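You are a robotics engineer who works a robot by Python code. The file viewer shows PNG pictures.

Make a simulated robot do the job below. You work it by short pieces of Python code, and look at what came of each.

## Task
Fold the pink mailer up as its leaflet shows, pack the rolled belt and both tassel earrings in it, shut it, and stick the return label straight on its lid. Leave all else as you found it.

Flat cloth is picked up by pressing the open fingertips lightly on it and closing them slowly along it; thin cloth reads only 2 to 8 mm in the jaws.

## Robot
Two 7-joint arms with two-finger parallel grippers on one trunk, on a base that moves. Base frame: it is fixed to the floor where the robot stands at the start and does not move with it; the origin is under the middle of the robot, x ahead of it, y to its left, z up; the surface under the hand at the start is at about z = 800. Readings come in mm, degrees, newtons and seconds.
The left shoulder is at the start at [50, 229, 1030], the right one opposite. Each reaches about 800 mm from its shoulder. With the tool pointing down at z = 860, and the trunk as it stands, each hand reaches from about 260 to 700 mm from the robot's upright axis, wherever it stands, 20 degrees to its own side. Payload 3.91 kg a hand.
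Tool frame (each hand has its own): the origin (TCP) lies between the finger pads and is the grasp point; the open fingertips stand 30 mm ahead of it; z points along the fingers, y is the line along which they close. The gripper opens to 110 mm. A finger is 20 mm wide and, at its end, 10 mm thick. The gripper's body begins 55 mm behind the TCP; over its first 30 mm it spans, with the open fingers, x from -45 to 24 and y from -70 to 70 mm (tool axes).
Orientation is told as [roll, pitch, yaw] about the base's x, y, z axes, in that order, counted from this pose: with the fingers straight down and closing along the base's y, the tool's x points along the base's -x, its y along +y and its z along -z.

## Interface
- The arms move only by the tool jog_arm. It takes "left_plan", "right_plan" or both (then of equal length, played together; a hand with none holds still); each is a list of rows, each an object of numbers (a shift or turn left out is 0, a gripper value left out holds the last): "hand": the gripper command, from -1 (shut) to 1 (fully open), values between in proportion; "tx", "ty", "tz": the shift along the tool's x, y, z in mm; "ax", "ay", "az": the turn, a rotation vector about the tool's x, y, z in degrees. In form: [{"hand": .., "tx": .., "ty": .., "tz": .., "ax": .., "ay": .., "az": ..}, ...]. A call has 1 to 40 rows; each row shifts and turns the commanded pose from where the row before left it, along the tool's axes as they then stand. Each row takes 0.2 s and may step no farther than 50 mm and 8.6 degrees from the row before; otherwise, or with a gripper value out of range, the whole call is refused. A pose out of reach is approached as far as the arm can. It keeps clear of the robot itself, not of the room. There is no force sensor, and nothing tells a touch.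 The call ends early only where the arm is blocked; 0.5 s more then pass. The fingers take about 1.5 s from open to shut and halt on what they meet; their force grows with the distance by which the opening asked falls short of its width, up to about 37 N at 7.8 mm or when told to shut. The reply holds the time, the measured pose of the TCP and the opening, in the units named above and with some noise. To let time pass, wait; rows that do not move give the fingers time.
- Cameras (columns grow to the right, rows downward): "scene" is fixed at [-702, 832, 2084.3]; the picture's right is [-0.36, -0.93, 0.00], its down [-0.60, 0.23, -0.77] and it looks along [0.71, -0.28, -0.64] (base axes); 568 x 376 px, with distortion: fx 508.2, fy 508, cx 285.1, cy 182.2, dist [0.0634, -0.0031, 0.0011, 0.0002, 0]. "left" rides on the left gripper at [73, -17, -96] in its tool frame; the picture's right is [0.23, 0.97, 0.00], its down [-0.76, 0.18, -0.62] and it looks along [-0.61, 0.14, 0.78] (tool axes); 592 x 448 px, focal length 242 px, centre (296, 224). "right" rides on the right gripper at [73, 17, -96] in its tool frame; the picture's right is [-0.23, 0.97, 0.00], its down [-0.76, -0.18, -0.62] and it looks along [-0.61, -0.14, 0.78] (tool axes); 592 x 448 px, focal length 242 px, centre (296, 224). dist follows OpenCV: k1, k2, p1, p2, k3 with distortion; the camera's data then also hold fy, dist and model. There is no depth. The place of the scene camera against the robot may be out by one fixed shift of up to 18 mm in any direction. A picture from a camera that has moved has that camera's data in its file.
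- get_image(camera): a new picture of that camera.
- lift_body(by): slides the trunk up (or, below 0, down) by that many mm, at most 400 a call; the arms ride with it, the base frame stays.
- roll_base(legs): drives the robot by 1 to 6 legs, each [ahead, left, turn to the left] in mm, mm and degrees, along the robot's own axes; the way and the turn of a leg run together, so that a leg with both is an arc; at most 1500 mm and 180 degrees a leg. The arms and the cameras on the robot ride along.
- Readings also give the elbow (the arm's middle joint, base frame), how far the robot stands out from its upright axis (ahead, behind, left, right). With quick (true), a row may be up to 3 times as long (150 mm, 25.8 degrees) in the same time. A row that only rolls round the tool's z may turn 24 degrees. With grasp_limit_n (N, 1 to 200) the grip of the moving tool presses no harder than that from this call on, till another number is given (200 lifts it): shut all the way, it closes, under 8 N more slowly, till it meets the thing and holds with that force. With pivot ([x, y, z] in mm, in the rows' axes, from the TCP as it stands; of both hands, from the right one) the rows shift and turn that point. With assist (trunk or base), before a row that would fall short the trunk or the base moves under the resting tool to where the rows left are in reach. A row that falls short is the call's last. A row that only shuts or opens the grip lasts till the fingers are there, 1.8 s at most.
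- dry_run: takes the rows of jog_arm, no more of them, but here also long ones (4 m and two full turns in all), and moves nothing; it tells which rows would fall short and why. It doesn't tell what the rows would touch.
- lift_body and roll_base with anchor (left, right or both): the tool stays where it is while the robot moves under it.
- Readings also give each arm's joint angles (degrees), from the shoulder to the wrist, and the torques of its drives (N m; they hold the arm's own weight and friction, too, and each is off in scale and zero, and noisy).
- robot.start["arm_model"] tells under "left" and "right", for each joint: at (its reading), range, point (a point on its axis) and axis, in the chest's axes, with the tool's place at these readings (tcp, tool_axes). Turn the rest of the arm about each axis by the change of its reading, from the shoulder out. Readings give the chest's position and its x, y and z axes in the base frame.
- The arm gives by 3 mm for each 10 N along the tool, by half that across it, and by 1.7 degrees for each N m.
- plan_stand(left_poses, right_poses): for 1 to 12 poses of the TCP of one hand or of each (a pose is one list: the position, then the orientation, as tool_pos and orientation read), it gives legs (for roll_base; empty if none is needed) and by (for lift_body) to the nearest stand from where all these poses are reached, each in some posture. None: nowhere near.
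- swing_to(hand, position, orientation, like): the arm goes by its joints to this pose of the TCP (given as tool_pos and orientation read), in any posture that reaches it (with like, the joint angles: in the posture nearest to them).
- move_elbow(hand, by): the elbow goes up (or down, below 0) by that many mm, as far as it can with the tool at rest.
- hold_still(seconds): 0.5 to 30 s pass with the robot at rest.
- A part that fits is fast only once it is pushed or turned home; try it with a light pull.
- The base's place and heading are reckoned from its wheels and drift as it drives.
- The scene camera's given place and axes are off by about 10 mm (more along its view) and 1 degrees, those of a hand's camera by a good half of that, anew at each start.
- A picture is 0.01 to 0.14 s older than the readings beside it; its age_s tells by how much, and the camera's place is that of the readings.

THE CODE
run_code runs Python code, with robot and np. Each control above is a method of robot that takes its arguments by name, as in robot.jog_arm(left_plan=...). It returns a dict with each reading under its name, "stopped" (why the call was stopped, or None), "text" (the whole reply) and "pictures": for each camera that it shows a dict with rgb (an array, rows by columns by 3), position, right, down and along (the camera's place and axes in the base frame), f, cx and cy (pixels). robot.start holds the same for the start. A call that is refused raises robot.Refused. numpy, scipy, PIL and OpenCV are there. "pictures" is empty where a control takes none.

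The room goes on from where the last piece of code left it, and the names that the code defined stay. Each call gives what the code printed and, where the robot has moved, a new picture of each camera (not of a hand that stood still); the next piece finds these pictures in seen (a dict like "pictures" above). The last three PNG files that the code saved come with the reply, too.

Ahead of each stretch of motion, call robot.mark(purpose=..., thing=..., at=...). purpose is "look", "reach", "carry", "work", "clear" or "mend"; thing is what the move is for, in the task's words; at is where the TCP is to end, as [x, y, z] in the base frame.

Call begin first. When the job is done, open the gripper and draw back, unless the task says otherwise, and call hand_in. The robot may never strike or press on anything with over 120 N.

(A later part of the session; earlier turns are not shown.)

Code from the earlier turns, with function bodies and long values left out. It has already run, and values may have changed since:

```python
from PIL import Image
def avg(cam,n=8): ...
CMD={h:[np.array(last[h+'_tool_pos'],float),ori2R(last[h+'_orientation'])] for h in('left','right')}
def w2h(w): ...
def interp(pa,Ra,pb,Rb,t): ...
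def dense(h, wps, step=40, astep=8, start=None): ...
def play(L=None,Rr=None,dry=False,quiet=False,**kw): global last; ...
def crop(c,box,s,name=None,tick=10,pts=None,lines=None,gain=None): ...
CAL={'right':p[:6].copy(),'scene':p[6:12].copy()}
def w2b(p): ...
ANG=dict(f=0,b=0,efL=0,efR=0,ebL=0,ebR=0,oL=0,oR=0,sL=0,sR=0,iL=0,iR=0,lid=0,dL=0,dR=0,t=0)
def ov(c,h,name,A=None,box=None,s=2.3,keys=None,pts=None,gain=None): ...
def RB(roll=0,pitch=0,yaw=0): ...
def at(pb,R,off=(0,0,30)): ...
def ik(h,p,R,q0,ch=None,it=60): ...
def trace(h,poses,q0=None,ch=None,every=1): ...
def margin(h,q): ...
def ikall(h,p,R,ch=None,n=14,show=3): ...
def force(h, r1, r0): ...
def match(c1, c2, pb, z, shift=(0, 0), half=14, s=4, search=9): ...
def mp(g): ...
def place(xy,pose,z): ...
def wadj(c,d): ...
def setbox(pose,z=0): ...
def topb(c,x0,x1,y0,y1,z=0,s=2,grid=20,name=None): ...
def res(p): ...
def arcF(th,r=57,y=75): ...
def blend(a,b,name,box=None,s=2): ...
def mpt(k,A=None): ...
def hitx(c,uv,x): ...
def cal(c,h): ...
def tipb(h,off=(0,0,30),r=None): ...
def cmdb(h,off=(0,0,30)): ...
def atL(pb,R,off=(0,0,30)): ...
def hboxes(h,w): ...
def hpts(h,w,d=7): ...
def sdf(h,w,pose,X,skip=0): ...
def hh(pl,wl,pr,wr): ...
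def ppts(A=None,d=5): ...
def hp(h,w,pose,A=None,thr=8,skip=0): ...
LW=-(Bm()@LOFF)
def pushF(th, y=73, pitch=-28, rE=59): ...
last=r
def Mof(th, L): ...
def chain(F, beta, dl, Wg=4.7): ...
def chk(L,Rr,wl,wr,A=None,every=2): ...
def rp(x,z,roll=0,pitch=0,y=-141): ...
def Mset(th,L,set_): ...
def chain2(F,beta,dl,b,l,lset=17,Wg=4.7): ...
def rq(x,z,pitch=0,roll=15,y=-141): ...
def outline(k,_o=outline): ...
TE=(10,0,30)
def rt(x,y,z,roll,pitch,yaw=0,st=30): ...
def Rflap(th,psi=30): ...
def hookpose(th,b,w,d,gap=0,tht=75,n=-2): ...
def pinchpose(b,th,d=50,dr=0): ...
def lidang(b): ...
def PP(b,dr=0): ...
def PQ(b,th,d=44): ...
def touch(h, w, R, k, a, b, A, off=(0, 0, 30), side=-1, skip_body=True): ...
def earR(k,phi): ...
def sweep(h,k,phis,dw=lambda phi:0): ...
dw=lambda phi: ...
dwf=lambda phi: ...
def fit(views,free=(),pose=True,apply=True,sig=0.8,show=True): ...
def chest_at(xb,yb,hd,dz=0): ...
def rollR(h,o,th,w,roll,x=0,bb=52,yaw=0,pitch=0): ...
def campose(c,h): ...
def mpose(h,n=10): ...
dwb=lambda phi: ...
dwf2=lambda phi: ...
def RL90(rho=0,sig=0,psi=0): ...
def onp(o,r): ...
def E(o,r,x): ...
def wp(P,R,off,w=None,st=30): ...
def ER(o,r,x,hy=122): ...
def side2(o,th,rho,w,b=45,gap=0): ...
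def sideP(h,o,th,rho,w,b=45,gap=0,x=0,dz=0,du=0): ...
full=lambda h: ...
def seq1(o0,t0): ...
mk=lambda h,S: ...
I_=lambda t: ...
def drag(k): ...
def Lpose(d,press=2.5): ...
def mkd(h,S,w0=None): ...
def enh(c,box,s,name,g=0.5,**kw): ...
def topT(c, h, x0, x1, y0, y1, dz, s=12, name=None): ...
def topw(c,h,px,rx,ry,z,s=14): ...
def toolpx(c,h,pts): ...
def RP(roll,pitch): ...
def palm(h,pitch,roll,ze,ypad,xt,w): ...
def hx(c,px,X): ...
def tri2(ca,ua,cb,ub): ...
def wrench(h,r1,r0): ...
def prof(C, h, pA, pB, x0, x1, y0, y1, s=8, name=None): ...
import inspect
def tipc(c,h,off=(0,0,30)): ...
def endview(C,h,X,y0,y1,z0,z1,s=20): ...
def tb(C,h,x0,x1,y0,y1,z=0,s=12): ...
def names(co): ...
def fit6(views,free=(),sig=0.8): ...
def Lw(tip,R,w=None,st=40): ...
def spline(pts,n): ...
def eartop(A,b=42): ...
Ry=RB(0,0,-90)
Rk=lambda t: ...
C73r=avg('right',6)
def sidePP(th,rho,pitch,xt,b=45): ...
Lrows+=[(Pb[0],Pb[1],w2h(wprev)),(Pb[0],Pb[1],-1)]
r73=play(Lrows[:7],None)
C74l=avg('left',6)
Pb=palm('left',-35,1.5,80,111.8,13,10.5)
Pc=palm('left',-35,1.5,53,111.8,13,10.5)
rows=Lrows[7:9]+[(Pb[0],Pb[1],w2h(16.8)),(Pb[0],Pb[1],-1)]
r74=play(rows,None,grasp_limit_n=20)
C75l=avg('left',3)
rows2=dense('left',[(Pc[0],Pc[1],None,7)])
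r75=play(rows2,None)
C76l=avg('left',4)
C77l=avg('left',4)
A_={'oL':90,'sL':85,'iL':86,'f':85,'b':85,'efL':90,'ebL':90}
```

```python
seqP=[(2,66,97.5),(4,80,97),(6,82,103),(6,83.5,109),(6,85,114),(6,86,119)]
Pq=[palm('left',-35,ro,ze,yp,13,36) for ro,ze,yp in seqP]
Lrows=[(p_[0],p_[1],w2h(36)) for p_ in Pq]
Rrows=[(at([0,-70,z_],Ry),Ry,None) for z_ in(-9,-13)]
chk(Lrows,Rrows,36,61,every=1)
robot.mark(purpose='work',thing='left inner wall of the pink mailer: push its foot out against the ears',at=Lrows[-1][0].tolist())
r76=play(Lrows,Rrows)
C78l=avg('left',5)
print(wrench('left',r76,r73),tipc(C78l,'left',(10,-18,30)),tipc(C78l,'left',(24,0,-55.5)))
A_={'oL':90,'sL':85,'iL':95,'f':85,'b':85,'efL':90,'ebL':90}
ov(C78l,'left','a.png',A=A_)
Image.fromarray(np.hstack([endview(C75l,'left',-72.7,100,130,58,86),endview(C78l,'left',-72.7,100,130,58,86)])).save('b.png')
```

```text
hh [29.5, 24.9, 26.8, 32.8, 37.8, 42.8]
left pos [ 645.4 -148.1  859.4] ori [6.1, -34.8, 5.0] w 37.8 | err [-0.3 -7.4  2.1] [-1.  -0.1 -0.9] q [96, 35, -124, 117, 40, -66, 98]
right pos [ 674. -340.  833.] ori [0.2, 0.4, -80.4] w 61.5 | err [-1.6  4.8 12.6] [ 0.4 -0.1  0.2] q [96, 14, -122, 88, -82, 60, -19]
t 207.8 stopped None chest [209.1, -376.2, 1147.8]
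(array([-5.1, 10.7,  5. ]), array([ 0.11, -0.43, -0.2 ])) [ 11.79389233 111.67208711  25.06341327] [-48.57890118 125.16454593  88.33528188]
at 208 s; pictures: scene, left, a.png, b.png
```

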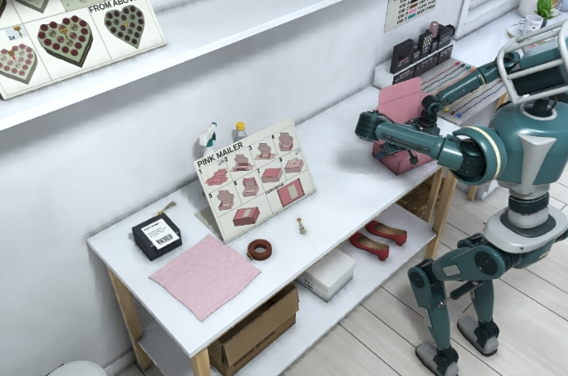

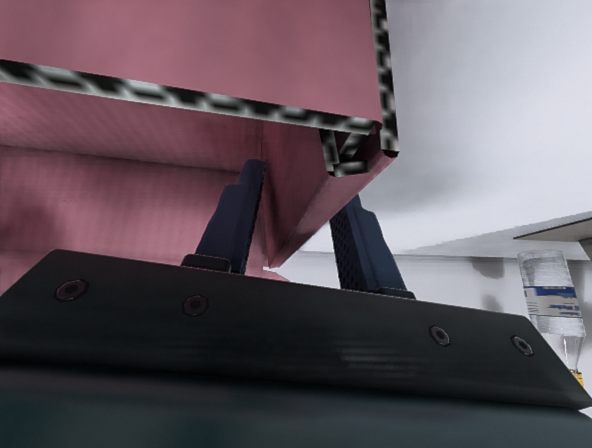

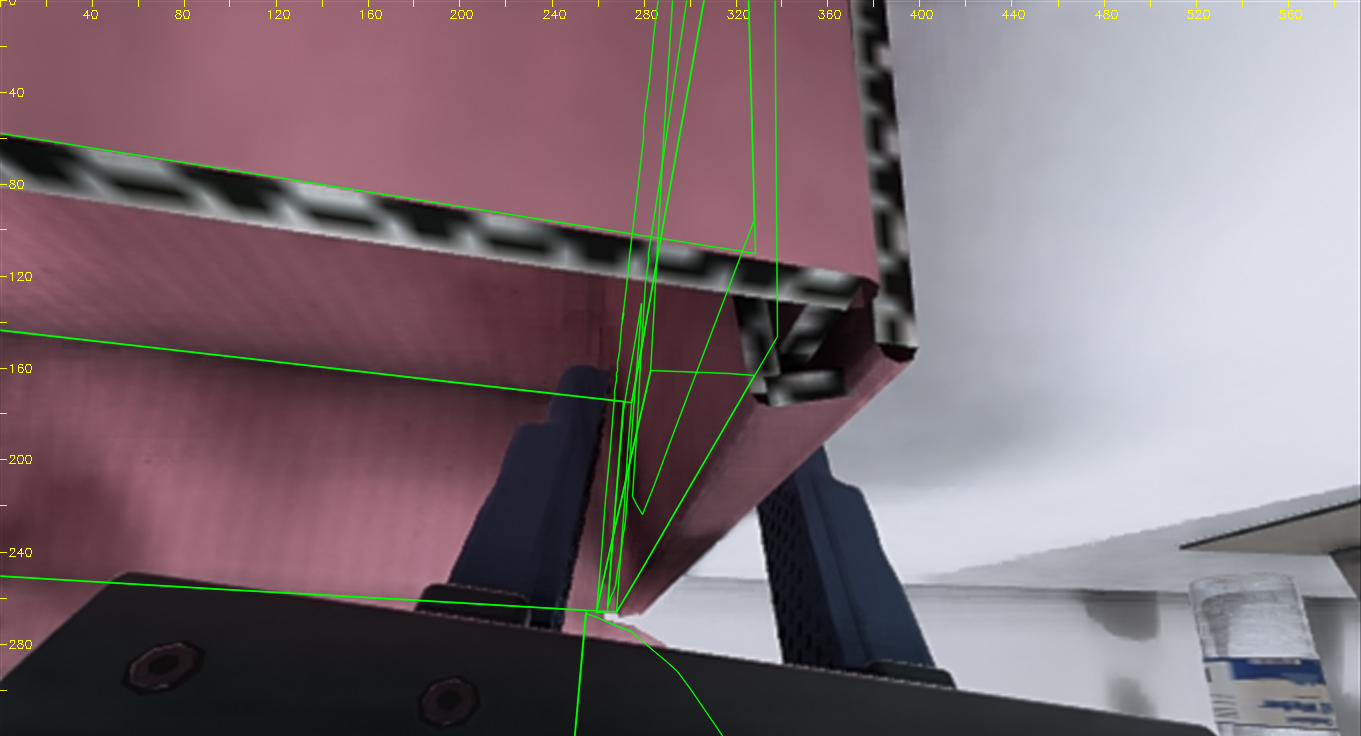

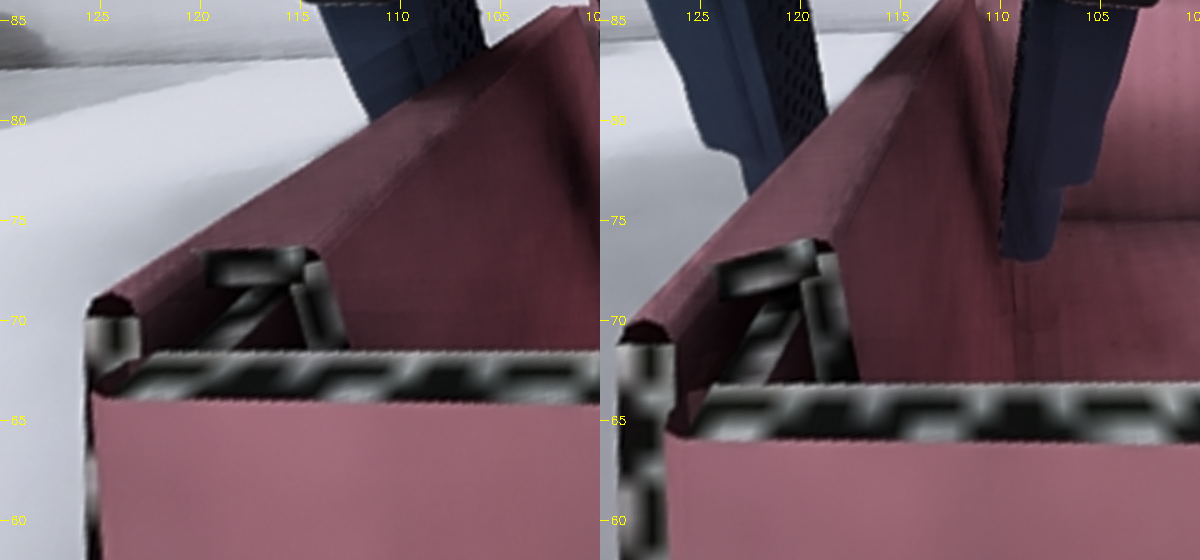

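```python
C78r=avg('right',5); C79l=avg('left',5)
ov(C78r,'right','a.png',A=A_)
enh(C79l,(220,100,410,280),5.5,'b.png',g=0.6)
Image.fromarray(np.hstack([tb(C,'right',-50,60,-125,-10,0,5) for C in(C73r,C78r)])).save('c.png')
print(tipc(C73r,'right'),tipc(C78r,'right'),tipc(C79l,'left',(10,-18.9,30)))
```

```text
[ -1.44309022 -67.09870483  -0.41503505] [ -1.52387733 -65.8004446   -1.4533596 ] [ 11.77910652 110.77568225  24.98442152]
at 208 s; pictures: a.png, b.png, c.png
```

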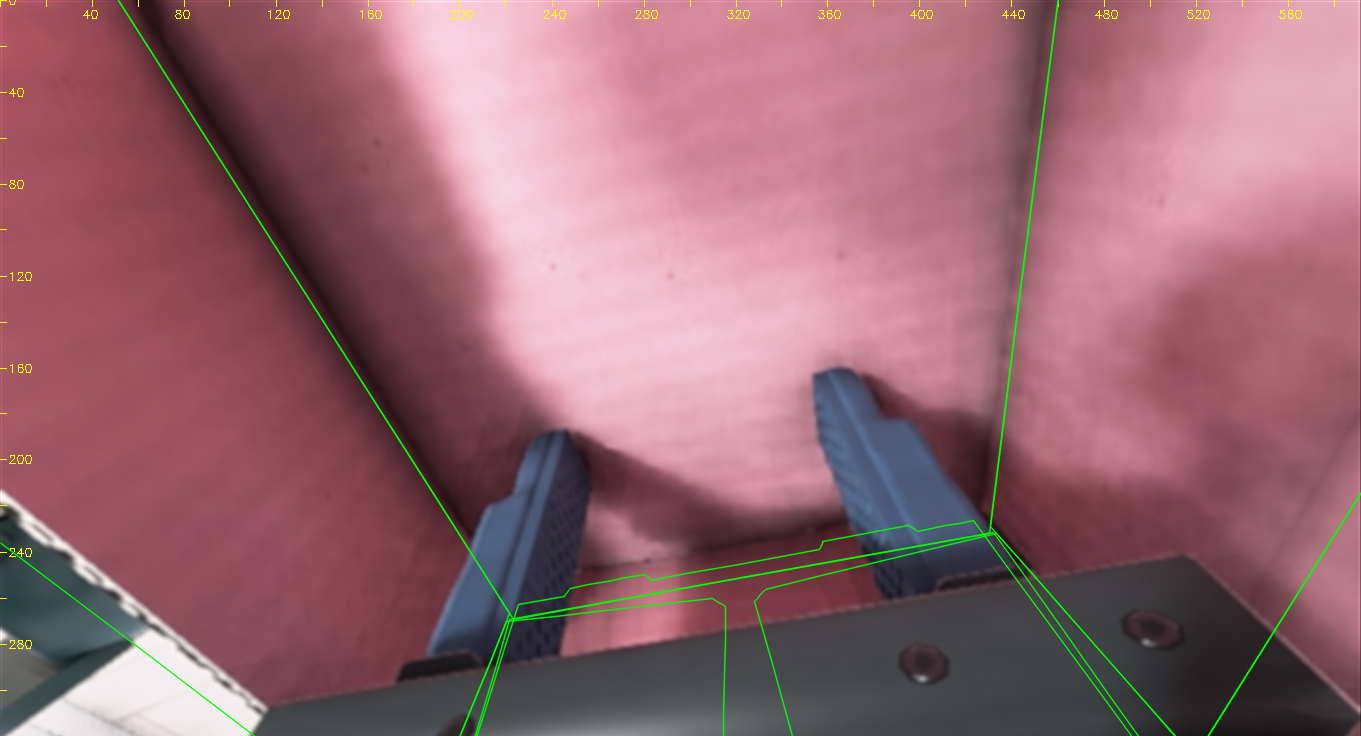

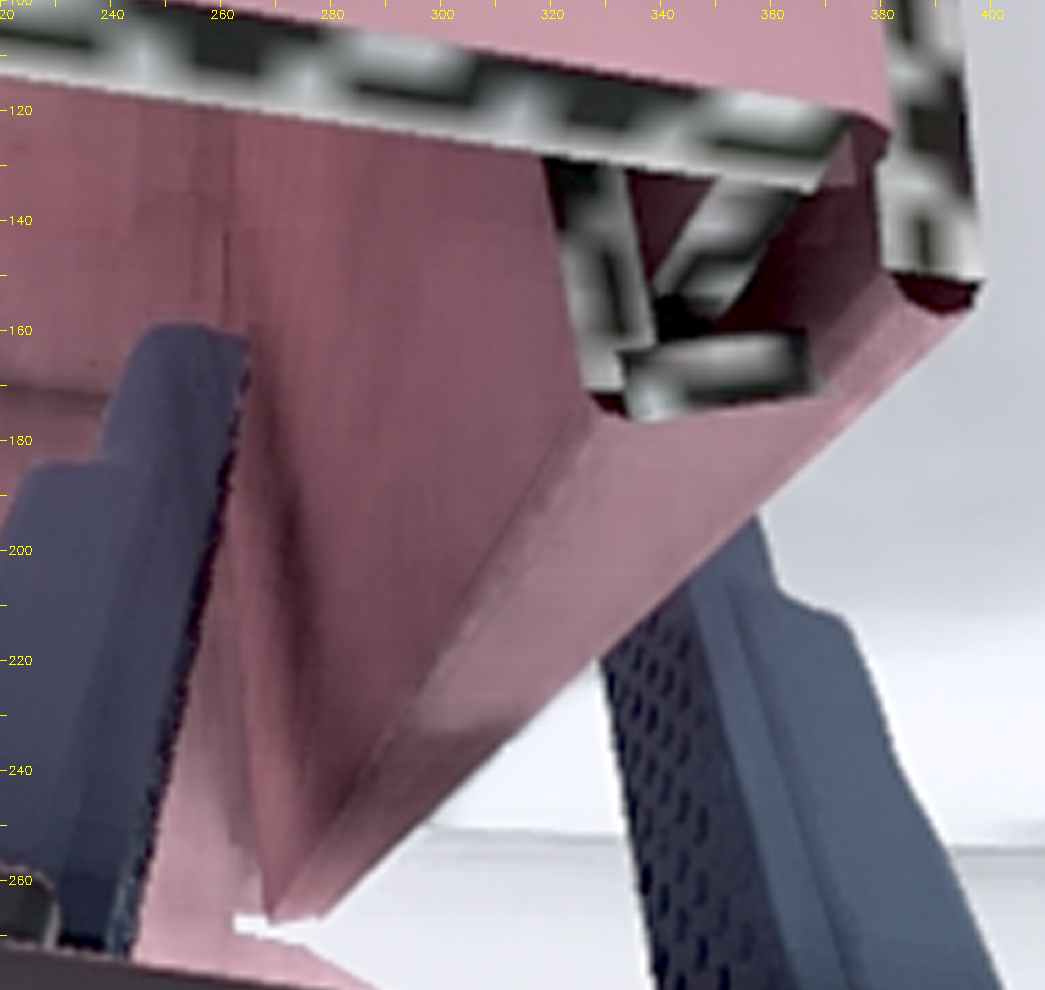

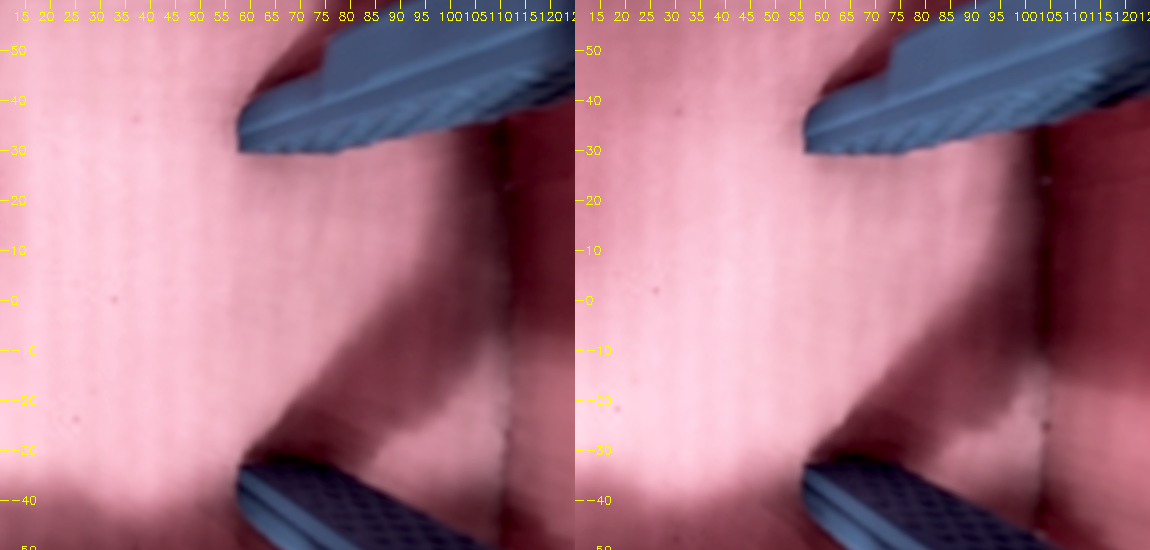

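```python
setbox([1.5,7,0])
def cl(roll,yc,z,x=21,pitch=-35):
    R=RP(roll,pitch); return atL([x,yc,z],R),R
print(cmdb('left'),tipc(C79l,'left'))
Lrows=[(*cl(8,120,31),None),(*cl(9,114.5,31),None),(*cl(9,114.5,31),-1),(*cl(6,116,32),None),(*cl(3,116.8,32),None)]
robot.mark(purpose='work',thing='left inner wall of the pink mailer: squeeze it out against the ears',at=Lrows[-1][0].tolist())
r77=play(Lrows,None,grasp_limit_n=200)
C80l=avg('left',5)
ov(C80l,'left','a.png',A=A_)
enh(C80l,(220,100,410,280),5.5,'b.png',g=0.6)
```

```text
[ 19.69152044 129.30184348  31.22828679] [ 18.76445475 121.96094845  32.36716889]
left pos [ 648.3 -151.9  859.4] ori [1.7, -35.1, 7.7] w 8.8 | err [-0.5 -0.4  1.3] [-1.6 -0.4 -0.7] q [94, 36, -122, 117, 40, -64, 99]
right pos [ 674.6 -340.6  833. ] ori [0.0, 0.3, -80.4] w 61.5 | err [-1.   4.2 12.6] [0.3 0.  0.2] q [96, 14, -122, 88, -82, 60, -19]
t 209.9 stopped None chest [208.8, -377.1, 1146.9]
at 210 s; pictures: scene, left, a.png, b.png
```

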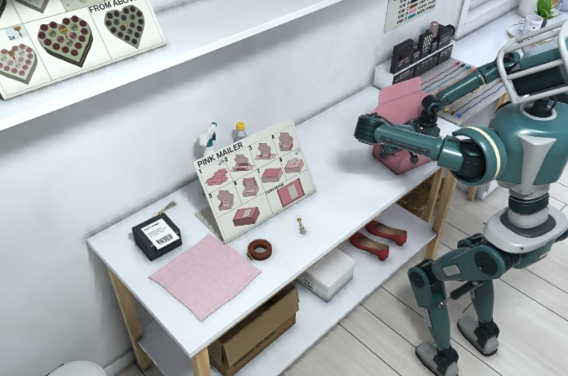

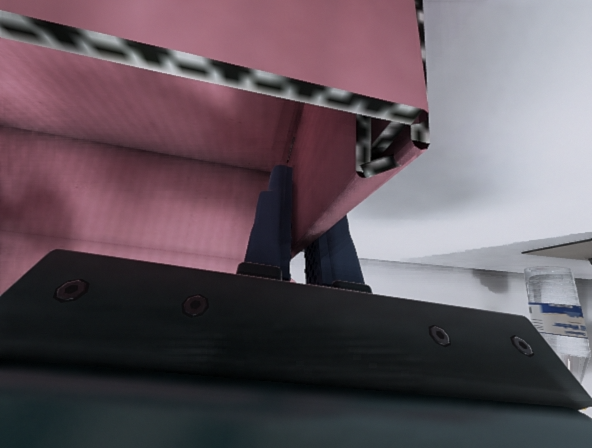

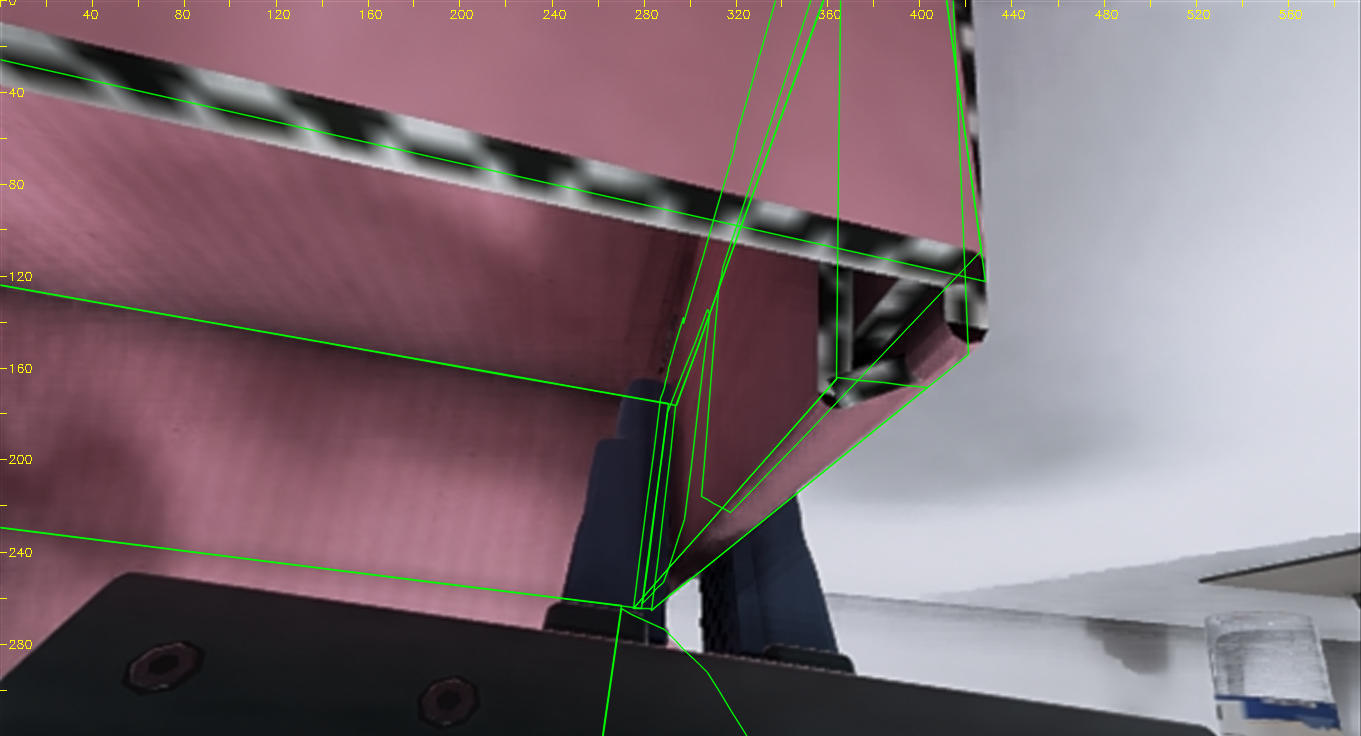

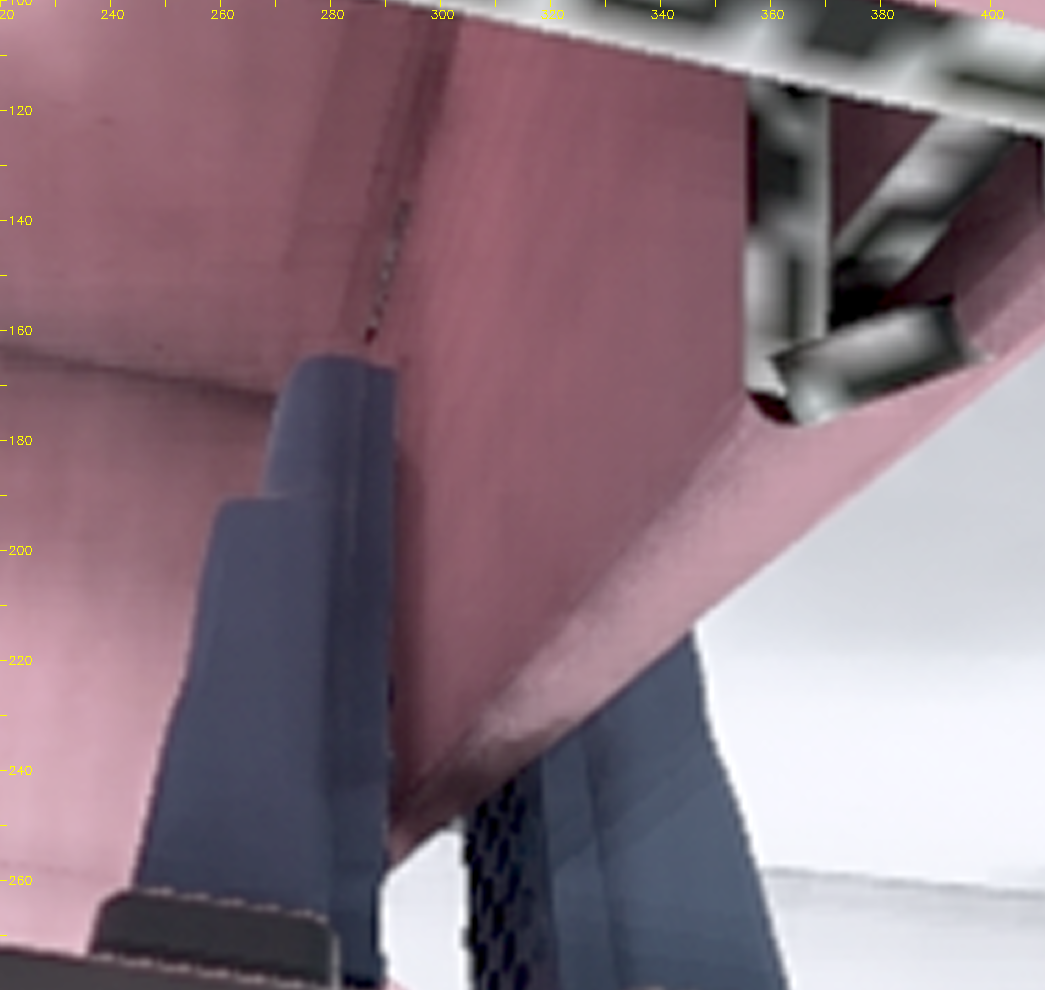

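```python
Pc=cl(3,116.8,-3)
print(w2b(Pc[0]+Pc[1]@[24,0,-55.5]+LW))
rows=dense('left',[(Pc[0],Pc[1],None,7.1)])
robot.mark(purpose='work',thing='left inner wall of the pink mailer: press its top down until the tabs click',at=Pc[0].tolist())
r78=play(rows,None,grasp_limit_n=13)
C81l=avg('left',4); C82l=avg('left',4)
print(wrench('left',r78,r77),[tipc(C,'left',(24,0,-55.5)).round(1) for C in(C81l,C82l)])
Image.fromarray(np.hstack([endview(C,'left',-72.7,100,130,58,86) for C in(C81l,C82l)])).save('a.png')
```

```text
[-47.70043437 113.85496859  53.19454695]
left pos [ 651.  -153.2  841.8] ori [1.7, -34.7, 7.7] w 9.5 | err [ 2.2 -1.7 18.7] [-1.6  0.  -0.7] q [92, 35, -123, 114, 38, -62, 100]
right pos [ 674.7 -340.8  833. ] ori [0.1, 0.3, -80.4] w 61.5 | err [-0.9  4.  12.6] [ 0.3 -0.   0.2] q [96, 14, -122, 87, -82, 59, -20]
t 211.2 stopped None chest [207.3, -374.9, 1149.9]
(array([  0.9,  -6.8, -37.8]), array([-0.63, -0.89, -0.28])) [array([-47.4, 114.4,  73.3]), array([-47.4, 114.4,  73.3])]
at 211 s; pictures: scene, left, a.png
```

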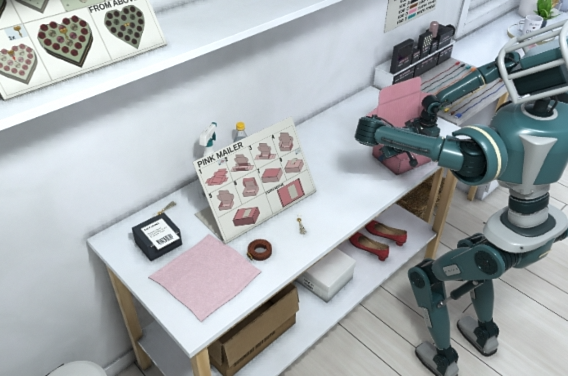

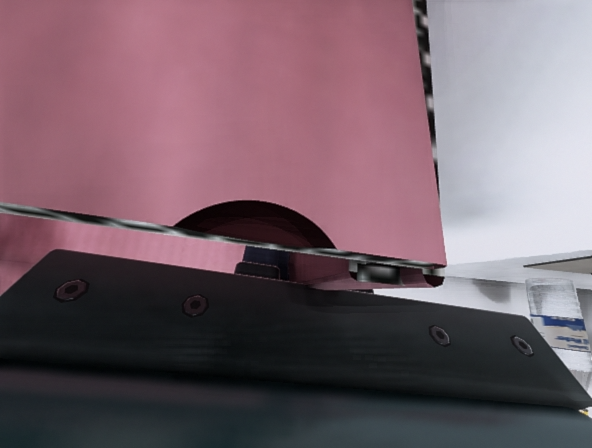

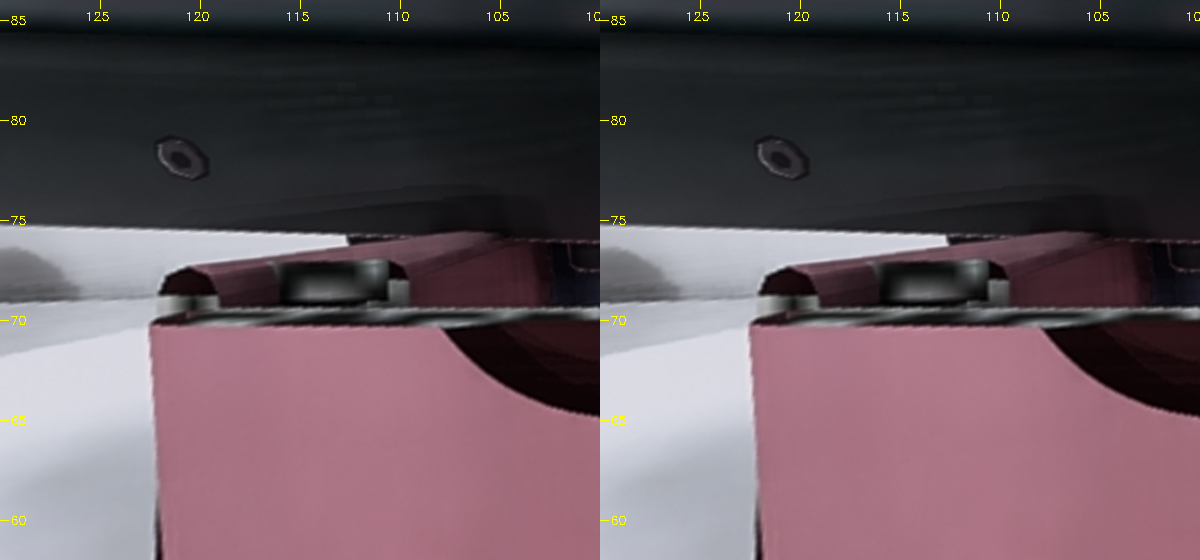

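```python
S82=avg('scene',16)
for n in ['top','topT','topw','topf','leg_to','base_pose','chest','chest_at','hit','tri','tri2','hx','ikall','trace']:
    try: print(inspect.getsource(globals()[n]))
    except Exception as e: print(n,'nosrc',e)
print(TE,CAL)
crop(S82,(0,0,568,376),2.4,'a.png',tick=20)
crop(S82,(80,170,330,330),5,'b.png',tick=10)
print(last['text'][:3000])
```

```text
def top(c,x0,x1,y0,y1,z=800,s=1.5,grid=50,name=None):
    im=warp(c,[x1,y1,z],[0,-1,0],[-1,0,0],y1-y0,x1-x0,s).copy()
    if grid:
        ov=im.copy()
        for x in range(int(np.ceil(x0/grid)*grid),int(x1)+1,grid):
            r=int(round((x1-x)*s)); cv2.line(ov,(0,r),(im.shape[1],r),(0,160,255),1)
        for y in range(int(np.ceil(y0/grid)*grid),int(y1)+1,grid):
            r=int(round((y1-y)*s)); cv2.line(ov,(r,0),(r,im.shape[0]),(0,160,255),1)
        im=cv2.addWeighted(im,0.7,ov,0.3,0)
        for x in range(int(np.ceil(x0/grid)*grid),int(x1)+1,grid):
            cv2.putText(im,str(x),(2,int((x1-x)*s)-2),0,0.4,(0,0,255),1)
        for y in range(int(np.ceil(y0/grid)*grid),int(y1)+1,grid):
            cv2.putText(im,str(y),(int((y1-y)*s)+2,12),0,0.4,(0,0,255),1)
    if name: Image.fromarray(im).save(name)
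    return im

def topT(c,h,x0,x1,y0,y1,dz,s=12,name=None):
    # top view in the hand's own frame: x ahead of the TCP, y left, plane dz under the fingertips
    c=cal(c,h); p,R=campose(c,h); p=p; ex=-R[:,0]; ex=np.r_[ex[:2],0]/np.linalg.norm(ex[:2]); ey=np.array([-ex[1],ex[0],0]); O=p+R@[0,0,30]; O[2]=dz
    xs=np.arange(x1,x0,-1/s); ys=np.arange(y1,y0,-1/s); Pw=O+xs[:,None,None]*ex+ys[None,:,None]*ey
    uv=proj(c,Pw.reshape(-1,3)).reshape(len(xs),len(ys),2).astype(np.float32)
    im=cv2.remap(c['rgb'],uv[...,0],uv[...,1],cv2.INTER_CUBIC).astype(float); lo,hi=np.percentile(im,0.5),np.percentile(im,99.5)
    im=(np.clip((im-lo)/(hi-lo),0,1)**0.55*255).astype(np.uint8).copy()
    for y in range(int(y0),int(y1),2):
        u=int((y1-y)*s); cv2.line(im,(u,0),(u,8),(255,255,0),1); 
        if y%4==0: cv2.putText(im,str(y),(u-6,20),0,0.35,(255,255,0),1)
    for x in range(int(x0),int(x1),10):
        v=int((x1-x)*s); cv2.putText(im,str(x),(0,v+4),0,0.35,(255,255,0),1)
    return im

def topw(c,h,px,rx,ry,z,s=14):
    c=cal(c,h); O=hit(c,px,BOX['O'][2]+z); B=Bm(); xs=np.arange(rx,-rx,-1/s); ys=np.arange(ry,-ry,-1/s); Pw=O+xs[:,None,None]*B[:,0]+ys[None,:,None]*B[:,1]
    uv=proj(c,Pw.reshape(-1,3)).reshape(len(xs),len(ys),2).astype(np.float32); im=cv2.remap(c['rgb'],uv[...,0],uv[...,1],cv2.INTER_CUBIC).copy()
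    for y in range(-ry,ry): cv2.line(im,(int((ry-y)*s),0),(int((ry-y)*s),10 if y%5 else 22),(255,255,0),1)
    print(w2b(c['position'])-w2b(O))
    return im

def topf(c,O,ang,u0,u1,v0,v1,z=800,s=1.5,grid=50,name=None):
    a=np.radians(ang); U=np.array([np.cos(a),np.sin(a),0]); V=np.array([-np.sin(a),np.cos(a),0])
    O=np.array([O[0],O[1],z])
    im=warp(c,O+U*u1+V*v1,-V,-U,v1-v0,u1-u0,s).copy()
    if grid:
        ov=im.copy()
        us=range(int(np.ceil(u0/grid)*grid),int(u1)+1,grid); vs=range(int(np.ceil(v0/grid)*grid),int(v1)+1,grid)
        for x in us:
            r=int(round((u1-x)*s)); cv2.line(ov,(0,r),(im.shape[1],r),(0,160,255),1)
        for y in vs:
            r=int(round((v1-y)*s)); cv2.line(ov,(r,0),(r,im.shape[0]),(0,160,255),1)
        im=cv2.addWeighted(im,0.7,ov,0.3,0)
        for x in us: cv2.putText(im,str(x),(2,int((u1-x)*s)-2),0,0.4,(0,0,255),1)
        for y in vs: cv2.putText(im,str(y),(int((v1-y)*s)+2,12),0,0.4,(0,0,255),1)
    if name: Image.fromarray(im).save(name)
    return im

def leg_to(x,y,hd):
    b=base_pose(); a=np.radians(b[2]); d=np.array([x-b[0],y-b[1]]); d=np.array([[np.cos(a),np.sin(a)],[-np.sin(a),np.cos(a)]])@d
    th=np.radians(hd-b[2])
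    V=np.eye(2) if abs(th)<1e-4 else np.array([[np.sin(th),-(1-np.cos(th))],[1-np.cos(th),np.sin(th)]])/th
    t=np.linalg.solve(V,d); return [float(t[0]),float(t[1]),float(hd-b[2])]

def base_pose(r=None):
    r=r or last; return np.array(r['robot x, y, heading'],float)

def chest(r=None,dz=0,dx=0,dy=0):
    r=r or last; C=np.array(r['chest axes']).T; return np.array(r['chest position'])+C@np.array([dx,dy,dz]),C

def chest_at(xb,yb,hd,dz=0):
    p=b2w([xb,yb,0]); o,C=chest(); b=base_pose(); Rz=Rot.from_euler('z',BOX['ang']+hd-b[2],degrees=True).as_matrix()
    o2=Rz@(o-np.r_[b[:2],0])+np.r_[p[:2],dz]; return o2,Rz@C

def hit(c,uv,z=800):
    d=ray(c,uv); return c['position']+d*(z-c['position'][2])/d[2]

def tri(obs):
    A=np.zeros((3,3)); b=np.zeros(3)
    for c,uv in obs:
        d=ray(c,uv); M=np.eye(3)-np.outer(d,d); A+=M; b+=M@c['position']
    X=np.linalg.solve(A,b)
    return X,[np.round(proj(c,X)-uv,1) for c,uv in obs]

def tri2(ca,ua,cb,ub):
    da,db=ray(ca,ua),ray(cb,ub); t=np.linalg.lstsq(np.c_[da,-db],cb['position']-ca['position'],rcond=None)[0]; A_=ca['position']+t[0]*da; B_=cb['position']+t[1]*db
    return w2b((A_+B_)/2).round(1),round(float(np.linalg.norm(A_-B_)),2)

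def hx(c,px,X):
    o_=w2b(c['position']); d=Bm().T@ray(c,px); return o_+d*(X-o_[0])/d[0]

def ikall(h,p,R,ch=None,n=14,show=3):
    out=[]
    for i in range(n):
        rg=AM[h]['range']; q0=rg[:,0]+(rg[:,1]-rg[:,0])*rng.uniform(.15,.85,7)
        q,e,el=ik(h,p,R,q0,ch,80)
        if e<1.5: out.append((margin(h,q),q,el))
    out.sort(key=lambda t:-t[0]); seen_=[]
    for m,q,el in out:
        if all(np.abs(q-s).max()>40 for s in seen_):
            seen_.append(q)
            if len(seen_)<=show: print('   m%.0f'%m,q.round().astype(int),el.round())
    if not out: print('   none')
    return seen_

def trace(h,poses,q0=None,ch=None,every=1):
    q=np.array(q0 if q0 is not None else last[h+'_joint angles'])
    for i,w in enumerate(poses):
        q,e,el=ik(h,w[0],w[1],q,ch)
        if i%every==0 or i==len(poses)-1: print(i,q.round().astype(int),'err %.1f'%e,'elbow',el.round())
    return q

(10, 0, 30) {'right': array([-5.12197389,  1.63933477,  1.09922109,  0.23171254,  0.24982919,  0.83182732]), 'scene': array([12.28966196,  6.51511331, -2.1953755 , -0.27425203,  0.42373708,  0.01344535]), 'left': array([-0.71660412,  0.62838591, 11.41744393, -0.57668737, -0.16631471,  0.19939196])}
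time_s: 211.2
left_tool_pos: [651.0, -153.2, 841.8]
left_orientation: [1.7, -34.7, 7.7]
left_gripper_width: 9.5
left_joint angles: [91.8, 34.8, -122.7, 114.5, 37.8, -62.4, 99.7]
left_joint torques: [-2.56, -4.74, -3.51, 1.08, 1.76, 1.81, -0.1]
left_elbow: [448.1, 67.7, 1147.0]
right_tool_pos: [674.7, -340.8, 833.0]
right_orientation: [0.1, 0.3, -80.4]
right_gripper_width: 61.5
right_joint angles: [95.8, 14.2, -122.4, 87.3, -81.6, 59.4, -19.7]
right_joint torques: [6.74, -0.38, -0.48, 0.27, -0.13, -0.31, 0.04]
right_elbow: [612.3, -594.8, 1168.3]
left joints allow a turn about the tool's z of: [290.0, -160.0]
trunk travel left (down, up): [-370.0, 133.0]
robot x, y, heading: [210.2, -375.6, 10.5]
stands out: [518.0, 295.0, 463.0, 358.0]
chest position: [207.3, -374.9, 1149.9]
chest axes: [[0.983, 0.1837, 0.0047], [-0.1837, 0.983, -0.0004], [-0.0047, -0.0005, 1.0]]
at 211 s; pictures: a.png, b.png
```

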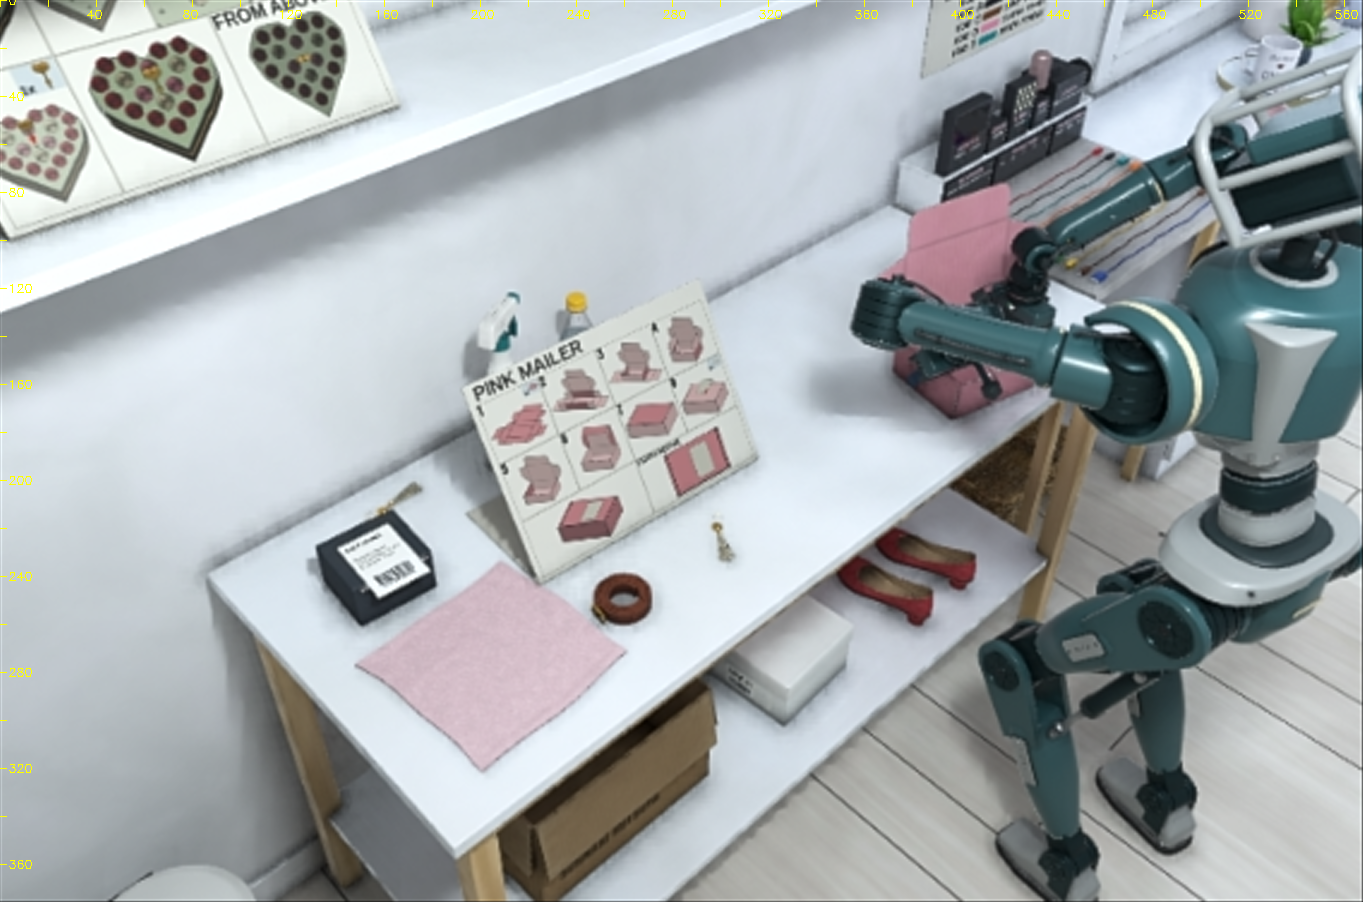

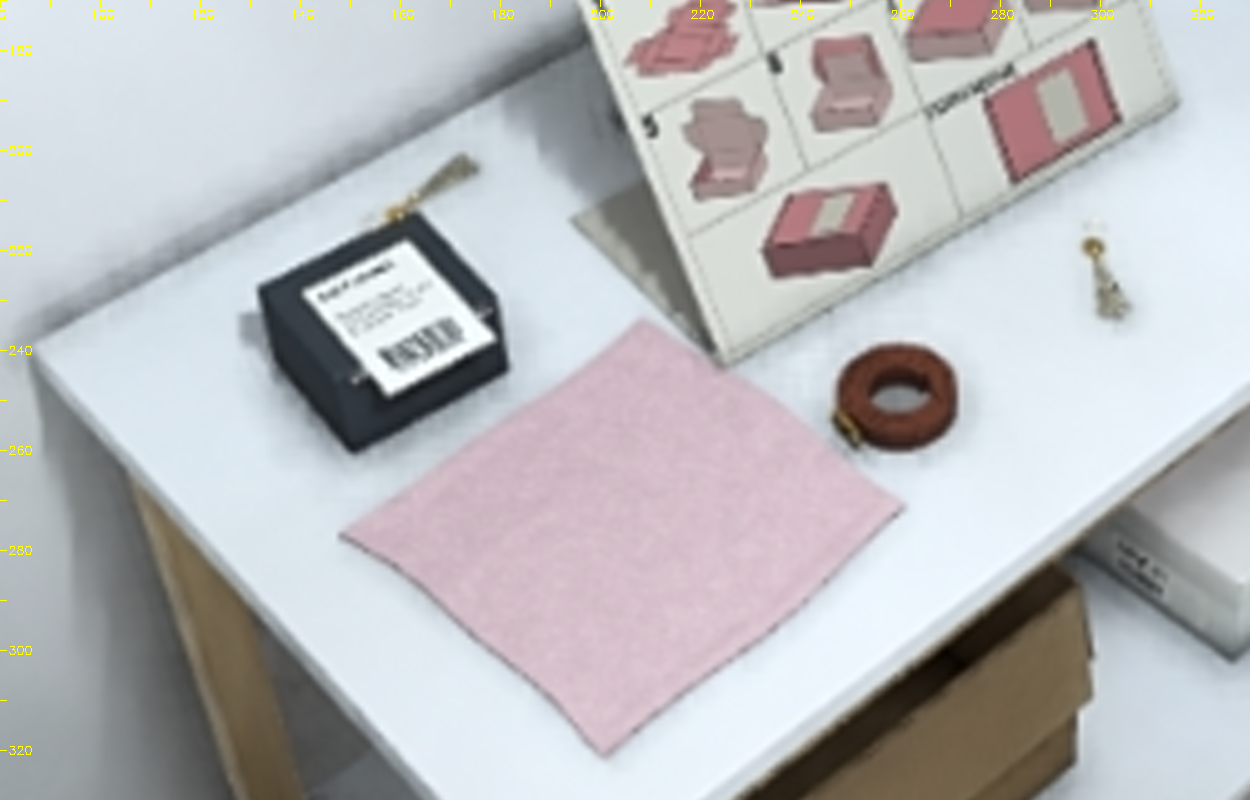

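```python
Lrows=[(*cl(3,116.8,8),None),(*cl(2,116.8,20),None),(*cl(1,116.8,32,19,-31),w2h(36)),(*cl(0,116.8,44,14,-24),None),(*cl(0,116.8,56,9,-17),None)]
Ra_=CMD['right'][1]; Rb_=RB(0,-10,0); Rk=lambda t:interp(np.zeros(3),Ra_,np.zeros(3),Rb_,t)[1]
tips=np.vstack([[cmdb('right')+[0,0,14]],spline([cmdb('right')+[0,0,14],(-2,-77,55),(-8,-85,100),(-50,-160,150),(-110,-235,170)],12)])
ts=np.clip((np.arange(13)-1)/11.3,0,1)
Rrows=[(at(tp,Rk(t)),Rk(t),w2h(61) if False else None) for tp,t in zip(tips,ts)]
ANG.update(oL=90,sL=88,iL=92,efL=90,ebL=90,f=85,b=85.3)
chk(Lrows,Rrows,36,61,every=1)
print([hp('right',61,q[:2],thr=10) for q in Rrows])
play(Lrows,Rrows,dry=True)
```

```text
hh [35.9, 37.8, 38.5, 38.2, 43.5, 62.7, 90.7, 119.4, 151.0, 186.8, 209.6, 234.2, 255.3]
[{'base': (2.0, 0), 'table': np.float64(3.0)}, {}, {}, {}, {}, {}, {}, {}, {}, {}, {}, {}, {}]
left every row is in reach
right every row is in reach
at 211 s; pictures: scene
```

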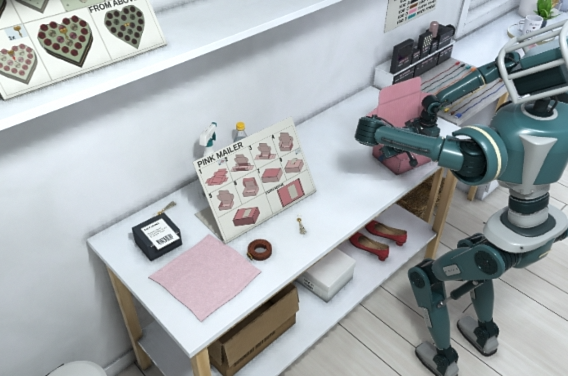

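```python
robot.mark(purpose='clear',thing='pink mailer: let go of the folded box',at=Lrows[-1][0].tolist())
r79=play(Lrows,Rrows)
C83l=avg('left',5); C83r=avg('right',5); S83=avg('scene',8)
ov(C83l,'left','a.png'); ov(C83r,'right','b.png')
enh(C83l,(220,0,420,240),4,'c.png',g=0.6)
```

```text
left pos [ 646.4 -153.6  887.8] ori [-0.2, -17.1, 9.3] w 35.8 | err [ 1.3 -2.8  1.5] [-0.2 -0.1 -0.1] q [101, 36, -118, 110, 72, -62, 79]
right pos [ 589.5 -517.6 1005.6] ori [0.2, -9.9, 7.0] w 61.5 | err [0.3 1.5 2.7] [ 0.  -0.1  0. ] q [124, 58, -117, 136, -86, 77, -102]
t 214.9 stopped None chest [211.8, -375.3, 1150.5]
at 215 s; pictures: scene, right, left, a.png, b.png, c.png
```

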